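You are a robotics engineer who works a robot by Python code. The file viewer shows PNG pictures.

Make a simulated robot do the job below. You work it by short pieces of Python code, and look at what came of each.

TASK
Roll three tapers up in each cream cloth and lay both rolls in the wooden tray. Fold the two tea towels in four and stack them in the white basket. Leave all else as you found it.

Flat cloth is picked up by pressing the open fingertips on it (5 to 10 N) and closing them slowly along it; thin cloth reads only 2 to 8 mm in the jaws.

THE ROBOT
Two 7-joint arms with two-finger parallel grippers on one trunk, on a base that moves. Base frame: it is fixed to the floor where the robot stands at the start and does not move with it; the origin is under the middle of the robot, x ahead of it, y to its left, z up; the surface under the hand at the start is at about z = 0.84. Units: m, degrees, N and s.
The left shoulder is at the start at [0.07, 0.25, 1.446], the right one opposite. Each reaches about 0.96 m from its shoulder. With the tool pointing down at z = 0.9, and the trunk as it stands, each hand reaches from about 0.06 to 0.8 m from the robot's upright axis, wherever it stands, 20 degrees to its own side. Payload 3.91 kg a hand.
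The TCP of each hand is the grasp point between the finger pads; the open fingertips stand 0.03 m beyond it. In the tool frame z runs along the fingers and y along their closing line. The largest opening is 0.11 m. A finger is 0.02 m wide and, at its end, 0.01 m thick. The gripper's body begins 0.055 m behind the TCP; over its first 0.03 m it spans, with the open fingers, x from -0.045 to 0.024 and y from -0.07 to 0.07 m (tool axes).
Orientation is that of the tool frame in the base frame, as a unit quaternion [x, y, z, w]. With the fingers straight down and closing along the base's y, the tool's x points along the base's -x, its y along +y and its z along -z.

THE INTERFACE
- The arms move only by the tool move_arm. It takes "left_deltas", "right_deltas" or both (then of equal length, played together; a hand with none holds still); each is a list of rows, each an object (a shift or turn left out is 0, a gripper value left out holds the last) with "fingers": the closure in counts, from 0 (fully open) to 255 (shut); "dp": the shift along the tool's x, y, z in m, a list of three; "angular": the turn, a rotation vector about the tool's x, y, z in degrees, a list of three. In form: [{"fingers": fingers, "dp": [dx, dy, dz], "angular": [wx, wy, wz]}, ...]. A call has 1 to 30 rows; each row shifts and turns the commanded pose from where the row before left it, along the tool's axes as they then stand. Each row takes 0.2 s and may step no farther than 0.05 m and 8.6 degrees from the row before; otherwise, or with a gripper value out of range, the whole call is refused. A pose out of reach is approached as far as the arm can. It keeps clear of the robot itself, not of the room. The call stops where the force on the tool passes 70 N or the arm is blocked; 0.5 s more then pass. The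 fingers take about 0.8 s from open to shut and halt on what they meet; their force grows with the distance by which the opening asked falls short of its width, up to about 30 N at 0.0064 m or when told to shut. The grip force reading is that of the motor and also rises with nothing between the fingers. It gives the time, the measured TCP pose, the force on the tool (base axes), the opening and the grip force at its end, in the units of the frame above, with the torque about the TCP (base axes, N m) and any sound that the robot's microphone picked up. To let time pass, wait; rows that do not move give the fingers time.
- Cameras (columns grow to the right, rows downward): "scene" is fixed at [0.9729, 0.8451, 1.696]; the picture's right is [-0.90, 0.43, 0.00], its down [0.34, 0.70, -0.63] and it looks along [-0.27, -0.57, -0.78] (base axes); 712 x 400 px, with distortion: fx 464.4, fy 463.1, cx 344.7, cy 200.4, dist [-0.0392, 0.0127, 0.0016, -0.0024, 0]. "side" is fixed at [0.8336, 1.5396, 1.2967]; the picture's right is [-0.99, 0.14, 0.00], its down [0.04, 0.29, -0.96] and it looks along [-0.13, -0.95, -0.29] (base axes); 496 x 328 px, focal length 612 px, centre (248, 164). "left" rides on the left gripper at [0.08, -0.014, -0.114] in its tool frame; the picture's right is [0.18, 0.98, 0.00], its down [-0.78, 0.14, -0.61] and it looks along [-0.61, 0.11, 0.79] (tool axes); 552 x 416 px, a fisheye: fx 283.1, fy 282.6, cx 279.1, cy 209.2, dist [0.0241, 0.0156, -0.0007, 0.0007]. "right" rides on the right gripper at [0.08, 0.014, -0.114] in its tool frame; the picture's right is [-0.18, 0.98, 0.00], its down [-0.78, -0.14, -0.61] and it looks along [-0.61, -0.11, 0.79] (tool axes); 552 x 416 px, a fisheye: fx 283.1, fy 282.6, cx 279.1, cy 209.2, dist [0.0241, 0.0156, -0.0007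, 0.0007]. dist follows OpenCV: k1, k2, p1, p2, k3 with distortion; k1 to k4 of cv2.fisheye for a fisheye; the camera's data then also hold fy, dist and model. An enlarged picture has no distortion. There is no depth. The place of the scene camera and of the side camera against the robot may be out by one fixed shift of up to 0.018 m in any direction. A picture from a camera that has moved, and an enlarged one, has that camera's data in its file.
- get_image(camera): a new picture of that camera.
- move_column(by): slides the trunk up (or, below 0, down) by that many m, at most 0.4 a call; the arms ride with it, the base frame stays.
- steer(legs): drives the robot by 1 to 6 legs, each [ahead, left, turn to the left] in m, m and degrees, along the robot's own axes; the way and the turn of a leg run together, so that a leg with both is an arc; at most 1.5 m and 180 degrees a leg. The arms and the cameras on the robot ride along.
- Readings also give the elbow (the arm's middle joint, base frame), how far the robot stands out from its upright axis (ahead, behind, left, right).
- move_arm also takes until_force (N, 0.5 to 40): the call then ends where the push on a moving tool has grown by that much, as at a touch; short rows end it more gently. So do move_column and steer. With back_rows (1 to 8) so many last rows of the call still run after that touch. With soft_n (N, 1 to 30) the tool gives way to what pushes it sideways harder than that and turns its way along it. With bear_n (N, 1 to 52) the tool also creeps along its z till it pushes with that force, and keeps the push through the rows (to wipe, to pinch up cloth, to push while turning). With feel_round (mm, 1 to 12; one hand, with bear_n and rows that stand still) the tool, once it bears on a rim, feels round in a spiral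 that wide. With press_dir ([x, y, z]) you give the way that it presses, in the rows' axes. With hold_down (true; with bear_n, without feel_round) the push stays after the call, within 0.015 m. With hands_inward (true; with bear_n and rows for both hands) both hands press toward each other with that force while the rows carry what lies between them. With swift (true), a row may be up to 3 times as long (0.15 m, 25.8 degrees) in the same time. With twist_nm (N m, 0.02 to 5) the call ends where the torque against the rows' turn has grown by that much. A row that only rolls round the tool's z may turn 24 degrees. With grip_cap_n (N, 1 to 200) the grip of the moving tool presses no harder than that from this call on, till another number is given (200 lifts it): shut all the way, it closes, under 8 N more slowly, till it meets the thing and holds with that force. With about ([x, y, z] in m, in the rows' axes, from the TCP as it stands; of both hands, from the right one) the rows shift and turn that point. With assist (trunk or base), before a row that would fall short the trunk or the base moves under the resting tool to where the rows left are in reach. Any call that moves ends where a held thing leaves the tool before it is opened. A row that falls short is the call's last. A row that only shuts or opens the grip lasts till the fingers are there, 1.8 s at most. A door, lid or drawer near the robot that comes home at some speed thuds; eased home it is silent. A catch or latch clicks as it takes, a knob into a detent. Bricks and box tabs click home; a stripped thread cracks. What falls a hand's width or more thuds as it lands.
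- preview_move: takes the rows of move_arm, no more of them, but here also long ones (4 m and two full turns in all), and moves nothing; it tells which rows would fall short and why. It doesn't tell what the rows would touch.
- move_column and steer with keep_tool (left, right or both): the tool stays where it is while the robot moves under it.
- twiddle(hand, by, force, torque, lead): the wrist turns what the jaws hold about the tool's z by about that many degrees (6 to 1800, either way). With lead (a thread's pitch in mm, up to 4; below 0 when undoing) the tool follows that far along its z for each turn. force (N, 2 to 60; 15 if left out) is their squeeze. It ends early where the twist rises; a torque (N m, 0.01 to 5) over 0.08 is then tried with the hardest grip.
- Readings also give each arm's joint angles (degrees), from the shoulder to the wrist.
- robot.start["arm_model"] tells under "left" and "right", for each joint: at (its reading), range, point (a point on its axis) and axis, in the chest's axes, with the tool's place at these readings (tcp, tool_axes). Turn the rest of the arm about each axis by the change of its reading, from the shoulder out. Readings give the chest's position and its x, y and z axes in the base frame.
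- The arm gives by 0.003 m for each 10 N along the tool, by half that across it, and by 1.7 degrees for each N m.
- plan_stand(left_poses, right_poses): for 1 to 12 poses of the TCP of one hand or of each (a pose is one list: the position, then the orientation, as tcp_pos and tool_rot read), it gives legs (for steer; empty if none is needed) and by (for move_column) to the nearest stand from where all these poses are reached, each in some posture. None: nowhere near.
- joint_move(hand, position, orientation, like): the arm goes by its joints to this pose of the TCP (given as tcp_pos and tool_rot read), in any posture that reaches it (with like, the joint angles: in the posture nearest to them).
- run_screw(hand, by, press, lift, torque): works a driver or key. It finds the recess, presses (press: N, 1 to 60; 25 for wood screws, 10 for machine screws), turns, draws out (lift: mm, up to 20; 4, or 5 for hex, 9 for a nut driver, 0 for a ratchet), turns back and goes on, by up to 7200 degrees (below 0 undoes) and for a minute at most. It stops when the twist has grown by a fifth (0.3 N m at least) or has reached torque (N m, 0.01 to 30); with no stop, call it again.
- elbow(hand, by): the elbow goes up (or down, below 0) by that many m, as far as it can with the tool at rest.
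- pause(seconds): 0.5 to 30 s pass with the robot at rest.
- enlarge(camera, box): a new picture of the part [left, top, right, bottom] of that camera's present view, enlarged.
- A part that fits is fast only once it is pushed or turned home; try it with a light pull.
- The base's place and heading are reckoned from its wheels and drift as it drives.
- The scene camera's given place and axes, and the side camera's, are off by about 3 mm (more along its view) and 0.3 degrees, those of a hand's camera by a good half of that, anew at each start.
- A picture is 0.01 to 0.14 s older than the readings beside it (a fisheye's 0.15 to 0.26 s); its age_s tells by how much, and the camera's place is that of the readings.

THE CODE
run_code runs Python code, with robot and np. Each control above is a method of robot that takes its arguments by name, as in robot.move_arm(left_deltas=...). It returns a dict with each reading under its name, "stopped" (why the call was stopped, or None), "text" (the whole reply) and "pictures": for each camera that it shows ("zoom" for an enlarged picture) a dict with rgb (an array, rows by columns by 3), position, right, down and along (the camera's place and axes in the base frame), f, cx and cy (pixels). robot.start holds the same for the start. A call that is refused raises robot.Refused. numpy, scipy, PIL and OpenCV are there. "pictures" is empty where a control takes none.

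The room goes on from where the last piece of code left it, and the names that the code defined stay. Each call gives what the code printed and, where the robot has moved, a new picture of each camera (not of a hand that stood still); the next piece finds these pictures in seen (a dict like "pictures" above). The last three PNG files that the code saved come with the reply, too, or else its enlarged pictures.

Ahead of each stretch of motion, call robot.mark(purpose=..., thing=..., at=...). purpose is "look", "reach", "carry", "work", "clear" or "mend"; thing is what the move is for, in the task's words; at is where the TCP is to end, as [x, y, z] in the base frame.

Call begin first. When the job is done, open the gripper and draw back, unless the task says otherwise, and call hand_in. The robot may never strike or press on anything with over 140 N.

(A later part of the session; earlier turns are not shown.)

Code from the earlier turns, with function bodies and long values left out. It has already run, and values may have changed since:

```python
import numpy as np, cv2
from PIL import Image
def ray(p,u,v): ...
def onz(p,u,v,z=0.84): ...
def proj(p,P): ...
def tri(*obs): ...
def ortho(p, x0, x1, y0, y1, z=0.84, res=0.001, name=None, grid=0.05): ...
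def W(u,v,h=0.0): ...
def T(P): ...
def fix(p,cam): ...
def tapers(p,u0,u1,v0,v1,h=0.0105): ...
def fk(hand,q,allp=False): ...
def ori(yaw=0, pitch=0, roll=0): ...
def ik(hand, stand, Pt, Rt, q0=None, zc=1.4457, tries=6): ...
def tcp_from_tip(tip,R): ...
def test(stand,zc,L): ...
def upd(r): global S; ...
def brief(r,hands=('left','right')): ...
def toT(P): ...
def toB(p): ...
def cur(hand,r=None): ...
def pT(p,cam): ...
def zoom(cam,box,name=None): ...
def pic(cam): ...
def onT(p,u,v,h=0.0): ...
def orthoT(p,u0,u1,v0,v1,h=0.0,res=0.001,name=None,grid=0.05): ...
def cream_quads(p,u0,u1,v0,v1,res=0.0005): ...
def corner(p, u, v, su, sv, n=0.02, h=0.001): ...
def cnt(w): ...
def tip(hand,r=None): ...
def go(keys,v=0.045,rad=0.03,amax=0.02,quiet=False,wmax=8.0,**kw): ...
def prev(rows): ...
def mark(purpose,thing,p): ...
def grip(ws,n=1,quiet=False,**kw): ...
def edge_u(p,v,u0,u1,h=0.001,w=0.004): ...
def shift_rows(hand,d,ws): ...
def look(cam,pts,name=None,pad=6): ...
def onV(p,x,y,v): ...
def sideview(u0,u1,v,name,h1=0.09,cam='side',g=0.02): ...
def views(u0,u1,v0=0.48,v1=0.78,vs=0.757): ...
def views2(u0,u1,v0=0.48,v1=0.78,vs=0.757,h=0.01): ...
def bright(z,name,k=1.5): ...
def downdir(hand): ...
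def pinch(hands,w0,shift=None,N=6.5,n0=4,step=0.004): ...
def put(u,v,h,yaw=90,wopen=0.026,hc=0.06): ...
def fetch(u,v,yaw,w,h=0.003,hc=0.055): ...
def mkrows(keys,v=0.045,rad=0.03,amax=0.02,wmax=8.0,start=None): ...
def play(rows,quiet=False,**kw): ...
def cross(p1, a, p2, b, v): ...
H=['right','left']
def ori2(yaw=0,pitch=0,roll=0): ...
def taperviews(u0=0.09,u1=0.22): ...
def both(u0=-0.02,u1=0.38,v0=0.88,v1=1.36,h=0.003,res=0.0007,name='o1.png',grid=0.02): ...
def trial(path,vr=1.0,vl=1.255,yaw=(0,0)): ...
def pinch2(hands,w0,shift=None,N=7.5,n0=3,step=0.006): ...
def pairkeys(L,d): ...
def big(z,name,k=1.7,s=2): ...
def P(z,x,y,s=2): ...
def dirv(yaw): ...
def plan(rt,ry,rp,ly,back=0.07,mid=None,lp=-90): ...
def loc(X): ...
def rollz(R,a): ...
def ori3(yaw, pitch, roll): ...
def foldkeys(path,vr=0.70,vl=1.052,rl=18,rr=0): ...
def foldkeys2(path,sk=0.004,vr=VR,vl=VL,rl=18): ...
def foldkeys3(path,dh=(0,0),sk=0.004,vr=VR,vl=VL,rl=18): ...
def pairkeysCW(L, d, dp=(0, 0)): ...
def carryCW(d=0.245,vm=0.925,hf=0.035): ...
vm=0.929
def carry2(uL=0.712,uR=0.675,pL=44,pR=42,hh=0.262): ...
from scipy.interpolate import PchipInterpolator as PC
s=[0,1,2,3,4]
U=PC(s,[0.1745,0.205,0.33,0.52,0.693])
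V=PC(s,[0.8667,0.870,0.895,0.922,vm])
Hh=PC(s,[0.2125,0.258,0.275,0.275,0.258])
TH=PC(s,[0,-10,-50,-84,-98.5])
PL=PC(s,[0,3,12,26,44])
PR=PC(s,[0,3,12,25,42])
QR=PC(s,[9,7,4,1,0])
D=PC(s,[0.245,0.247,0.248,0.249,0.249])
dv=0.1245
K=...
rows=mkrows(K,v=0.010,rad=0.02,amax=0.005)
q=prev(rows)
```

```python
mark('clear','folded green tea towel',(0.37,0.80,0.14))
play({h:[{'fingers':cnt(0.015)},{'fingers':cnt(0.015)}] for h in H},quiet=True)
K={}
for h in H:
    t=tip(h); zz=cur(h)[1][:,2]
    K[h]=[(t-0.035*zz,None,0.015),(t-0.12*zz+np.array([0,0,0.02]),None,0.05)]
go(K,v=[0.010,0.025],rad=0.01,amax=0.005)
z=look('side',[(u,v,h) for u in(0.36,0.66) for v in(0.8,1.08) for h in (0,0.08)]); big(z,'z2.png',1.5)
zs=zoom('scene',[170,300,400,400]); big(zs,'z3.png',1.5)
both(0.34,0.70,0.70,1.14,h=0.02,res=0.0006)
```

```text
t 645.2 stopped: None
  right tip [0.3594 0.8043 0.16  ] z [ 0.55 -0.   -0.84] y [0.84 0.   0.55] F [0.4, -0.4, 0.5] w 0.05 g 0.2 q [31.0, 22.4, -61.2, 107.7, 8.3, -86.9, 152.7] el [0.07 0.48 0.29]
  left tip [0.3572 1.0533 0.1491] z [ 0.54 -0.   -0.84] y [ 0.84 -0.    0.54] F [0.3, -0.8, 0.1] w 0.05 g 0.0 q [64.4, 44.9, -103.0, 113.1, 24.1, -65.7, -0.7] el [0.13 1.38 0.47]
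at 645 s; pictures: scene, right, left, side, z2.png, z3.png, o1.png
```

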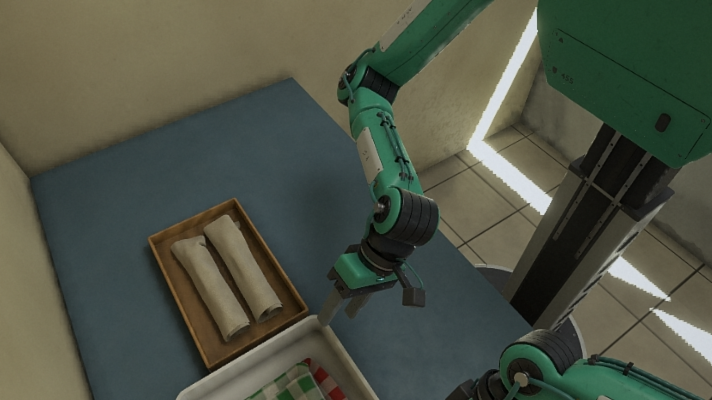

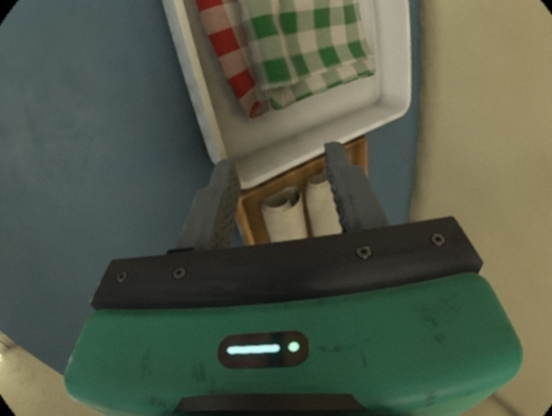

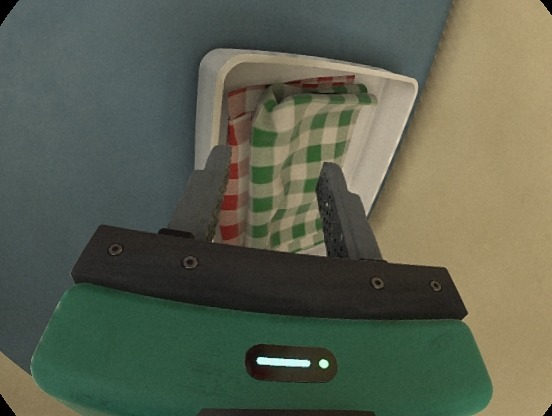

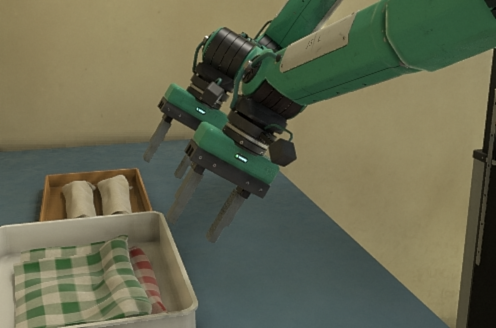

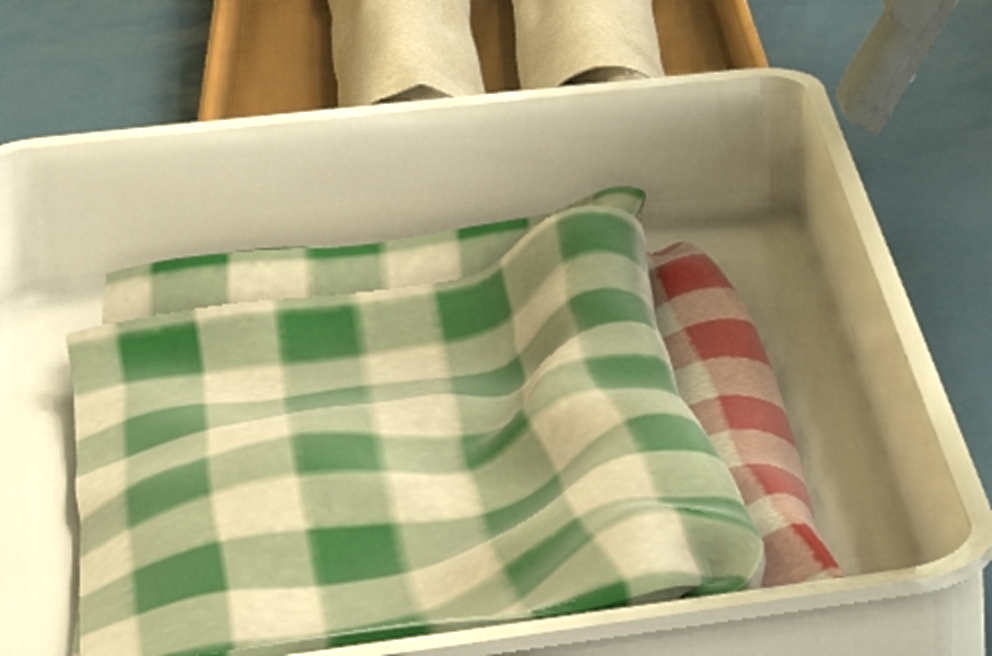

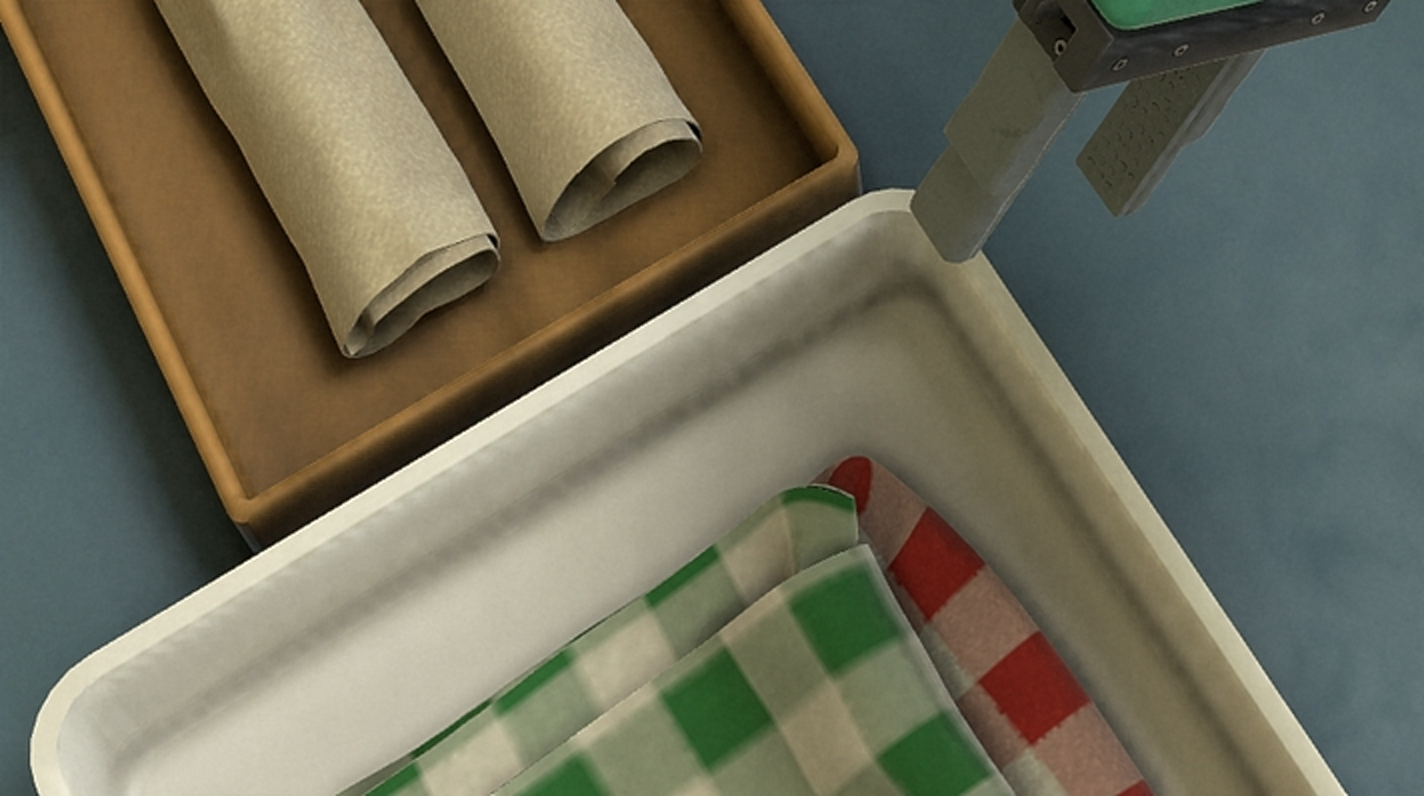

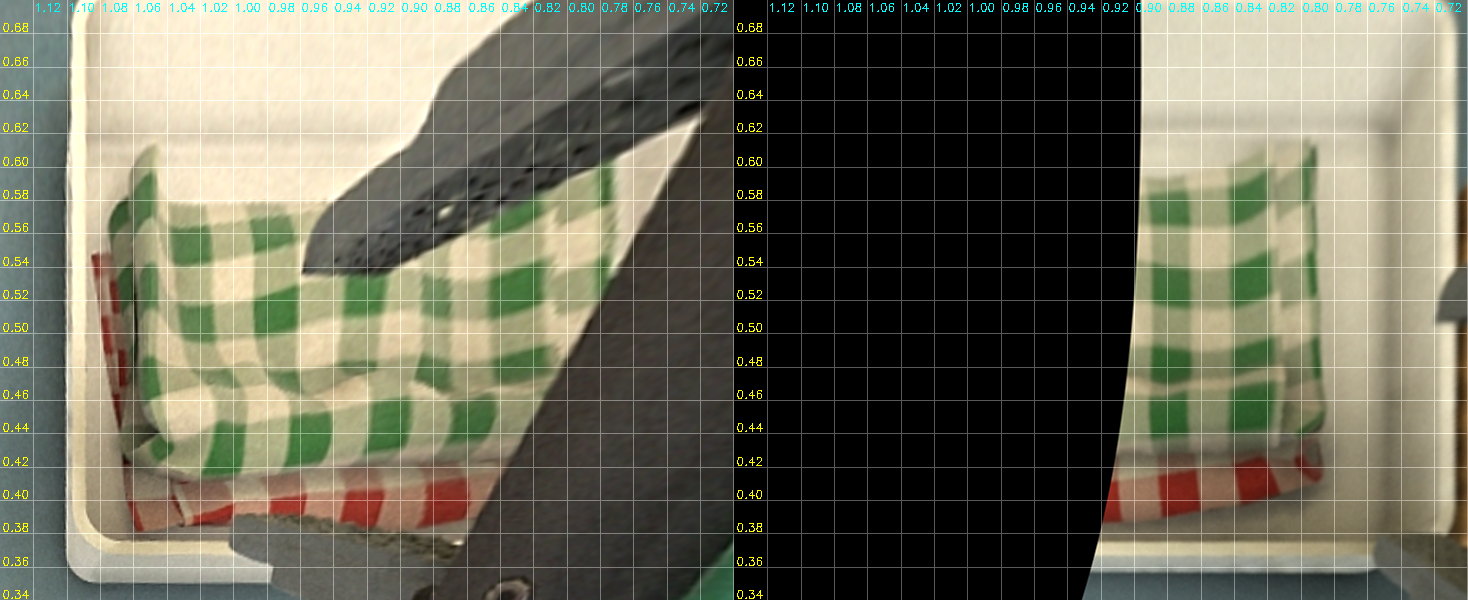

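```python
zl=zoom('left',[205,55,405,255]); big(zl,'z1.png',1.5)
zr=zoom('right',[190,0,400,135]); big(zr,'z3.png',1.5)
for nm,a,b in [('ridge right end',(640,212),(868,546)),('inner tuft',(643,190),(852,495))]:
    print(nm,tri(P(z,*a),P(zs,*b)))
for px in [(585,208),(600,292),(620,355),(660,418),(700,500)]: print([onV(*P(z,*px),vv).round(3) for vv in (0.82,0.87,0.92,0.97,1.02)])
```

```text
ridge right end (array([0.42119149, 0.81872669, 0.04550778]), [0.0006905988620912224, 0.0006905988620912942])
inner tuft (array([0.41839422, 0.80435463, 0.04726952]), [0.00018329893480789185, 0.00018329893480802114])
[array([0.438, 0.82 , 0.05 ]), array([0.44 , 0.87 , 0.071]), array([0.442, 0.92 , 0.093]), array([0.444, 0.97 , 0.114]), array([0.446, 1.02 , 0.135])]
[array([0.435, 0.82 , 0.019]), array([0.438, 0.87 , 0.042]), array([0.44 , 0.92 , 0.065]), array([0.442, 0.97 , 0.088]), array([0.444, 1.02 , 0.111])]
[array([ 0.43 ,  0.82 , -0.005]), array([0.433, 0.87 , 0.019]), array([0.435, 0.92 , 0.043]), array([0.437, 0.97 , 0.068]), array([0.44 , 1.02 , 0.092])]
[array([ 0.418,  0.82 , -0.03 ]), array([ 0.421,  0.87 , -0.005]), array([0.424, 0.92 , 0.021]), array([0.427, 0.97 , 0.046]), array([0.43 , 1.02 , 0.072])]
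[array([ 0.406,  0.82 , -0.064]), array([ 0.41 ,  0.87 , -0.036]), array([ 0.414,  0.92 , -0.009]), array([0.417, 0.97 , 0.018]), array([0.421, 1.02 , 0.046])]
at 645 s; pictures: z1.png, z3.png
```

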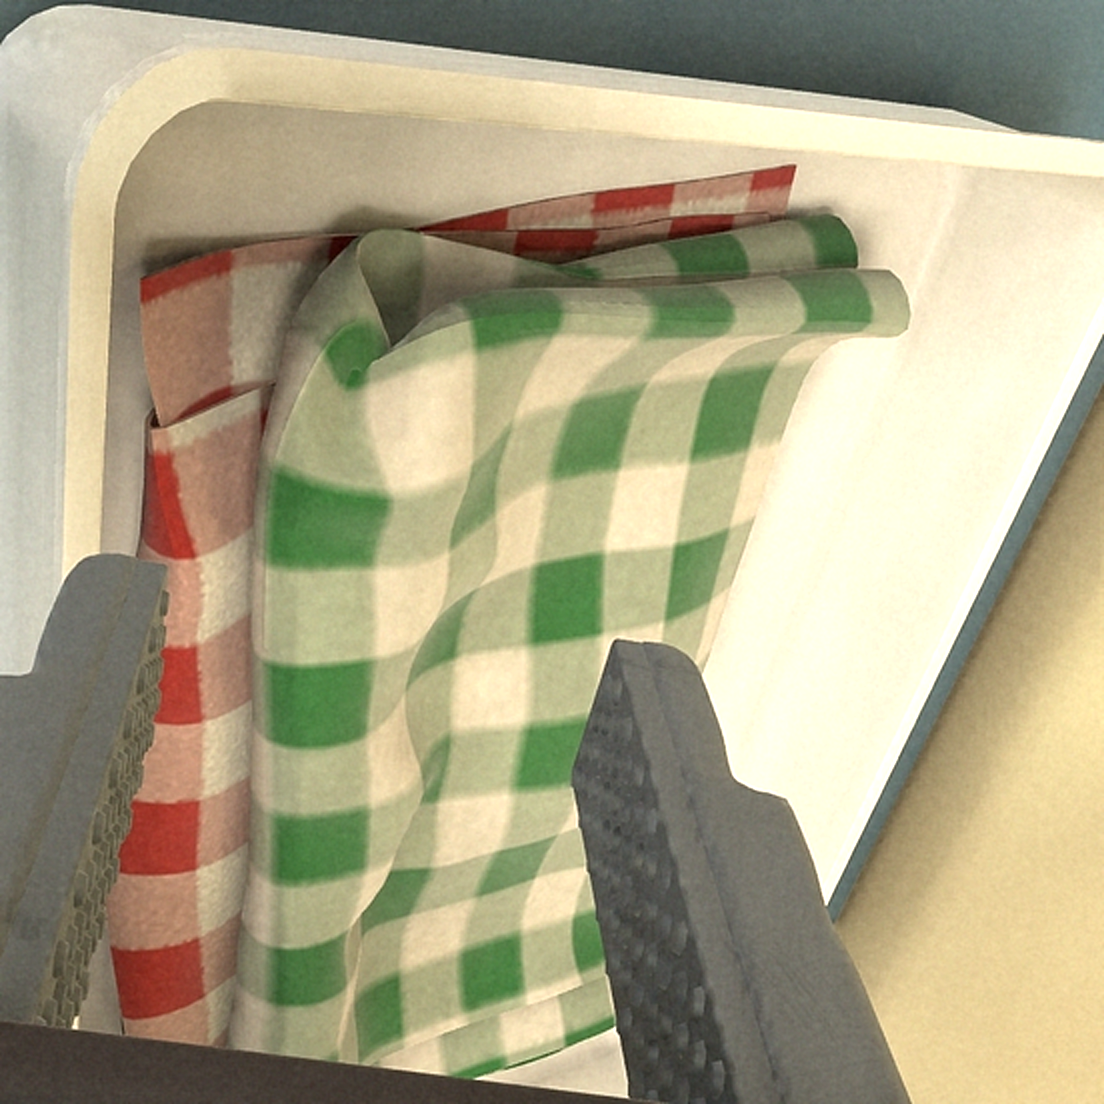

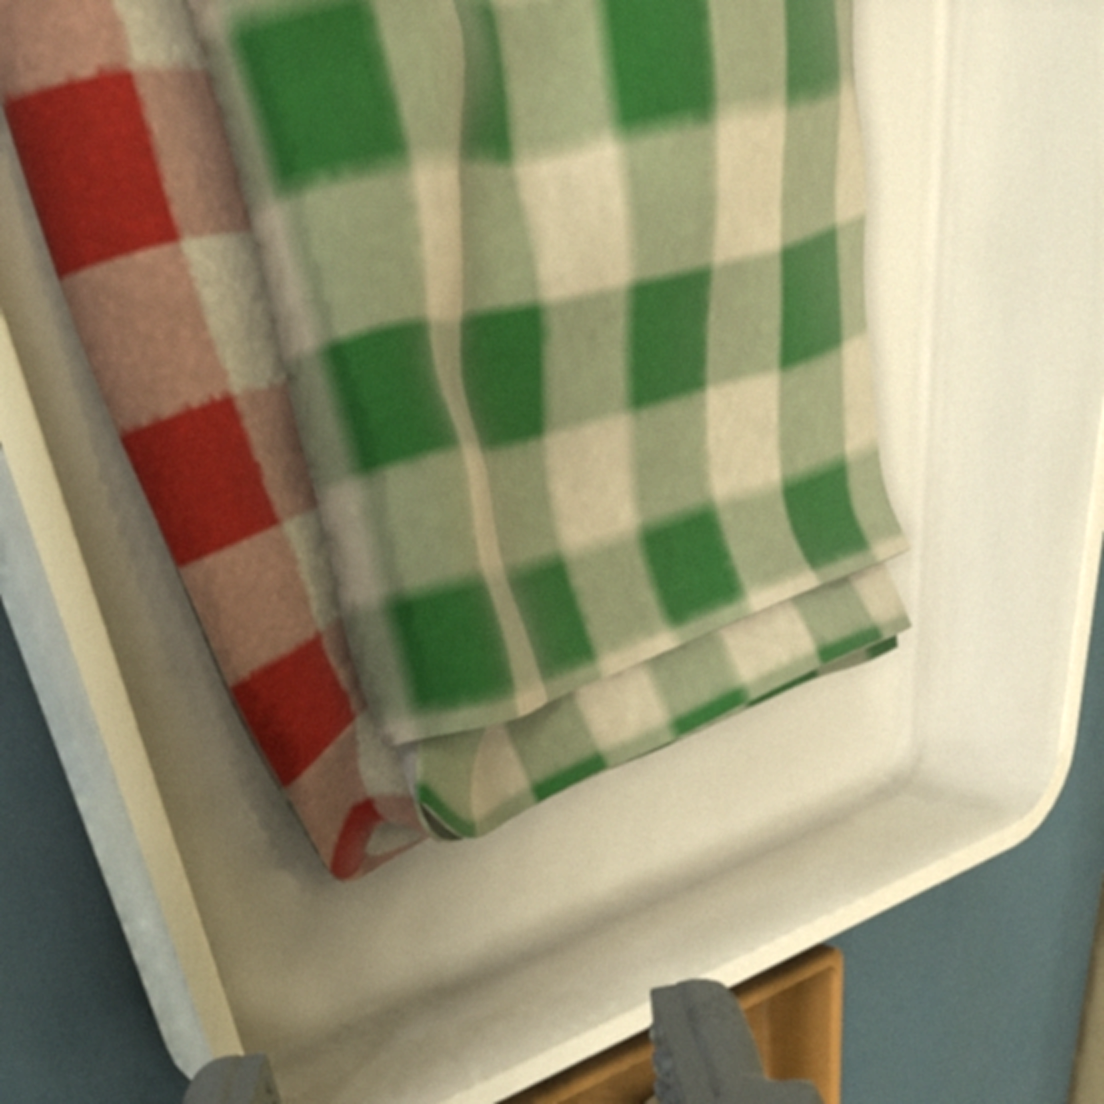

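```python
K={'right':[((0.20,0.68,0.27),ori2(-60,0,8),0.11)],'left':[((0.20,1.10,0.27),ori2(-60,0,8),0.11)]}
rows=mkrows(K,v=0.035,amax=0.012); q=prev(rows)
if 'every row' in q['text']:
    mark('clear','hands',K['right'][-1][0]); play(rows)
    robot.pause(seconds=2.0)
s0=robot.start['pictures']
a=np.hstack([s0['scene']['rgb'],pic('scene')['rgb']]); b=np.hstack([s0['side']['rgb'],pic('side')['rgb']])
W=max(a.shape[1],b.shape[1]); pad=lambda x:np.pad(x,((0,0),(0,W-x.shape[1]),(0,0)))
Image.fromarray(np.clip(np.vstack([pad(a),pad(b)])*1.4,0,255).astype(np.uint8)).save('o2.png')
zt=look('scene',[(u,v,h) for u in(0.35,0.58) for v in(0.36,0.72) for h in (0,0.05)]); big(zt,'z2.png',1.6)
zb=look('left',[(u,v,h) for u in(0.35,0.65) for v in(0.72,1.11) for h in (0,0.06)]); big(zb,'z1.png',1.5)
```

```text
10 rows: every row is in reach
t 648.3 stopped: None
  right tip [0.2001 0.6797 0.2692] z [ 0.12  0.07 -0.99] y [0.86 0.49 0.14] F [0.3, -0.1, 0.3] w 0.11 g 0.1 q [34.5, 46.2, -51.0, 135.9, 54.1, -103.5, 129.9] el [0.04 0.34 0.37]
  left tip [0.2002 1.0997 0.2698] z [ 0.12  0.07 -0.99] y [0.86 0.49 0.14] F [-0.1, -0.7, -0.2] w 0.11 g 0.1 q [70.7, 57.9, -91.5, 136.3, 62.2, -87.8, 19.6] el [0.08 1.44 0.53]
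at 650 s; pictures: scene, right, left, side, o2.png, z2.png, z1.png
```

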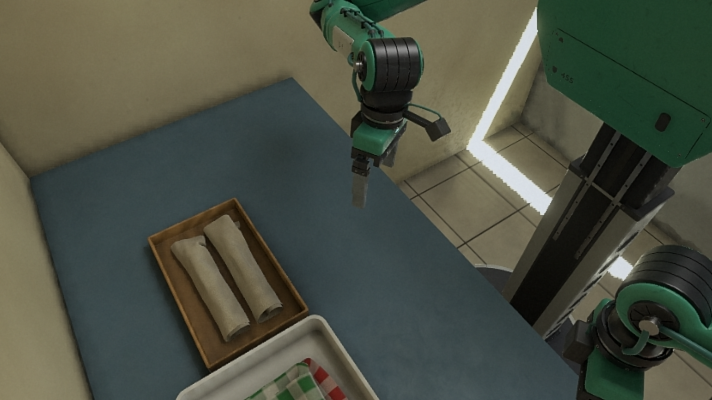

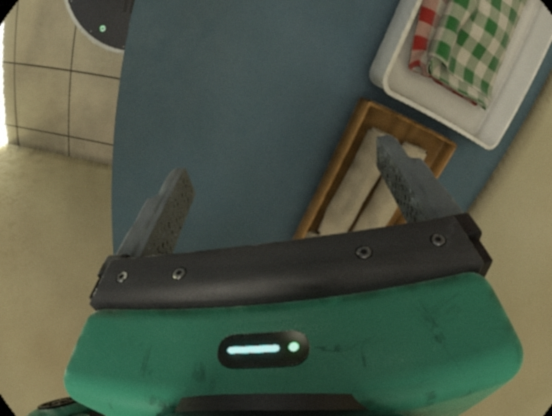

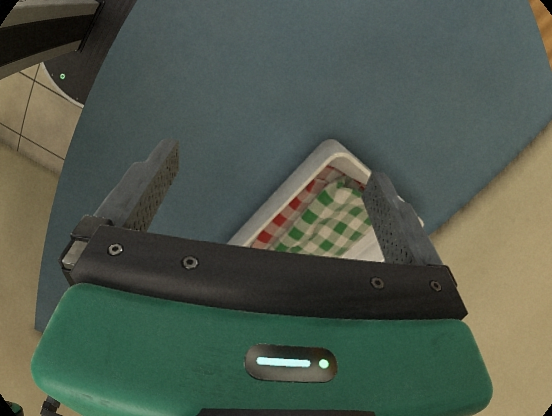

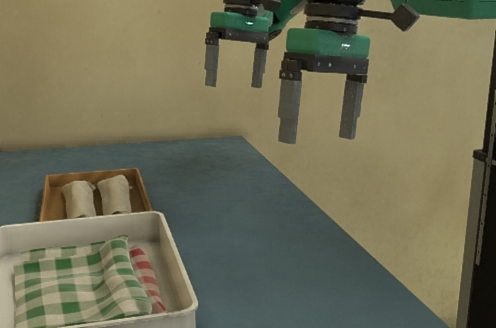

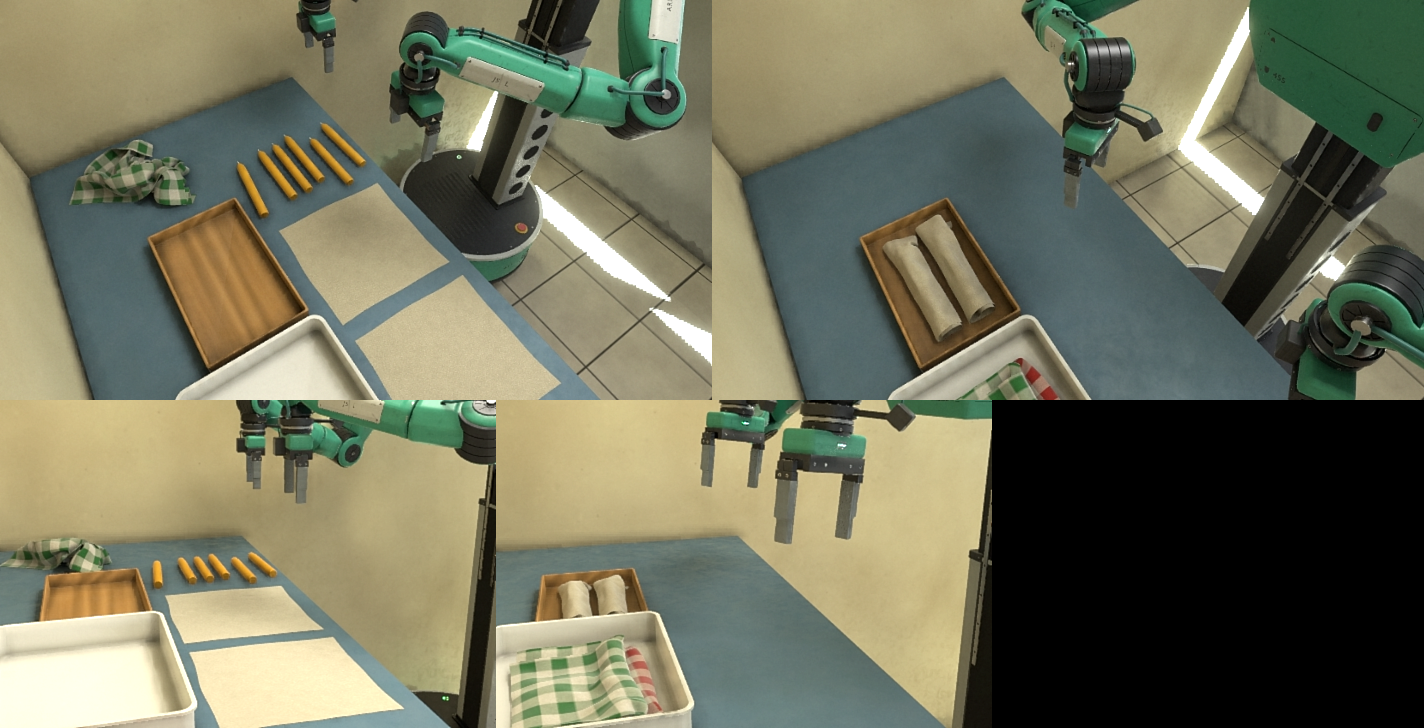

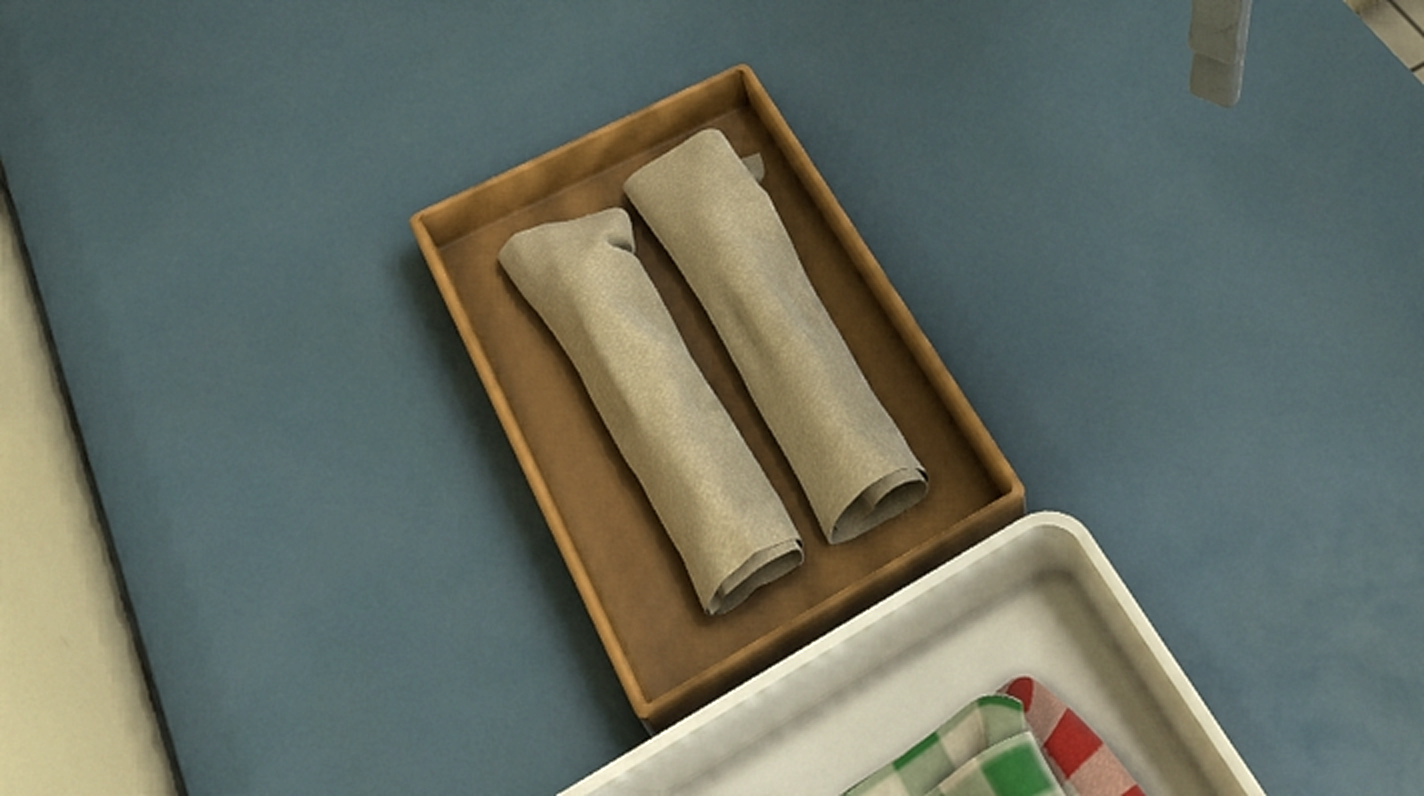

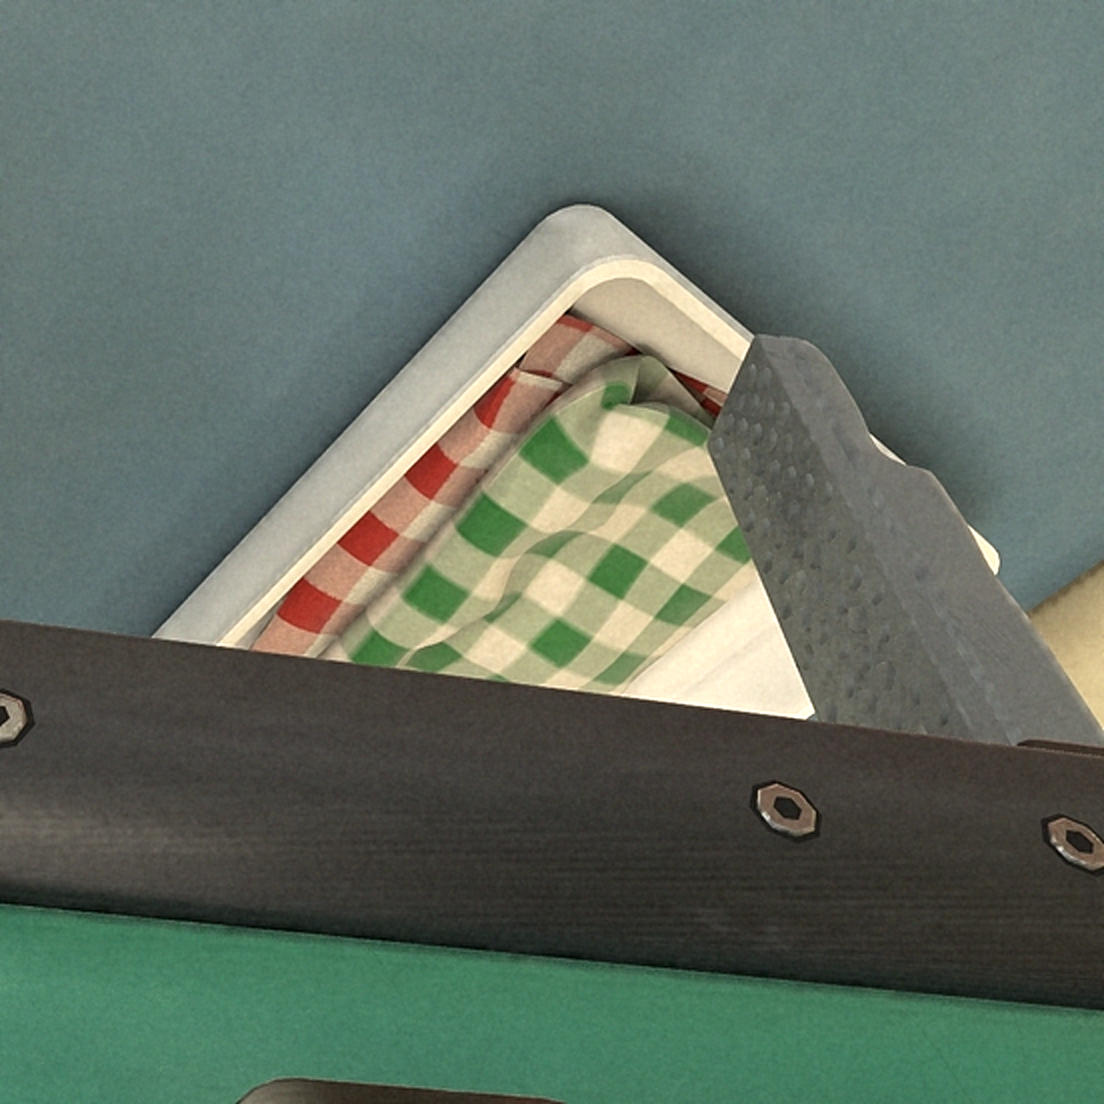

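Request:
hand_in()

```text
Handed in.
```

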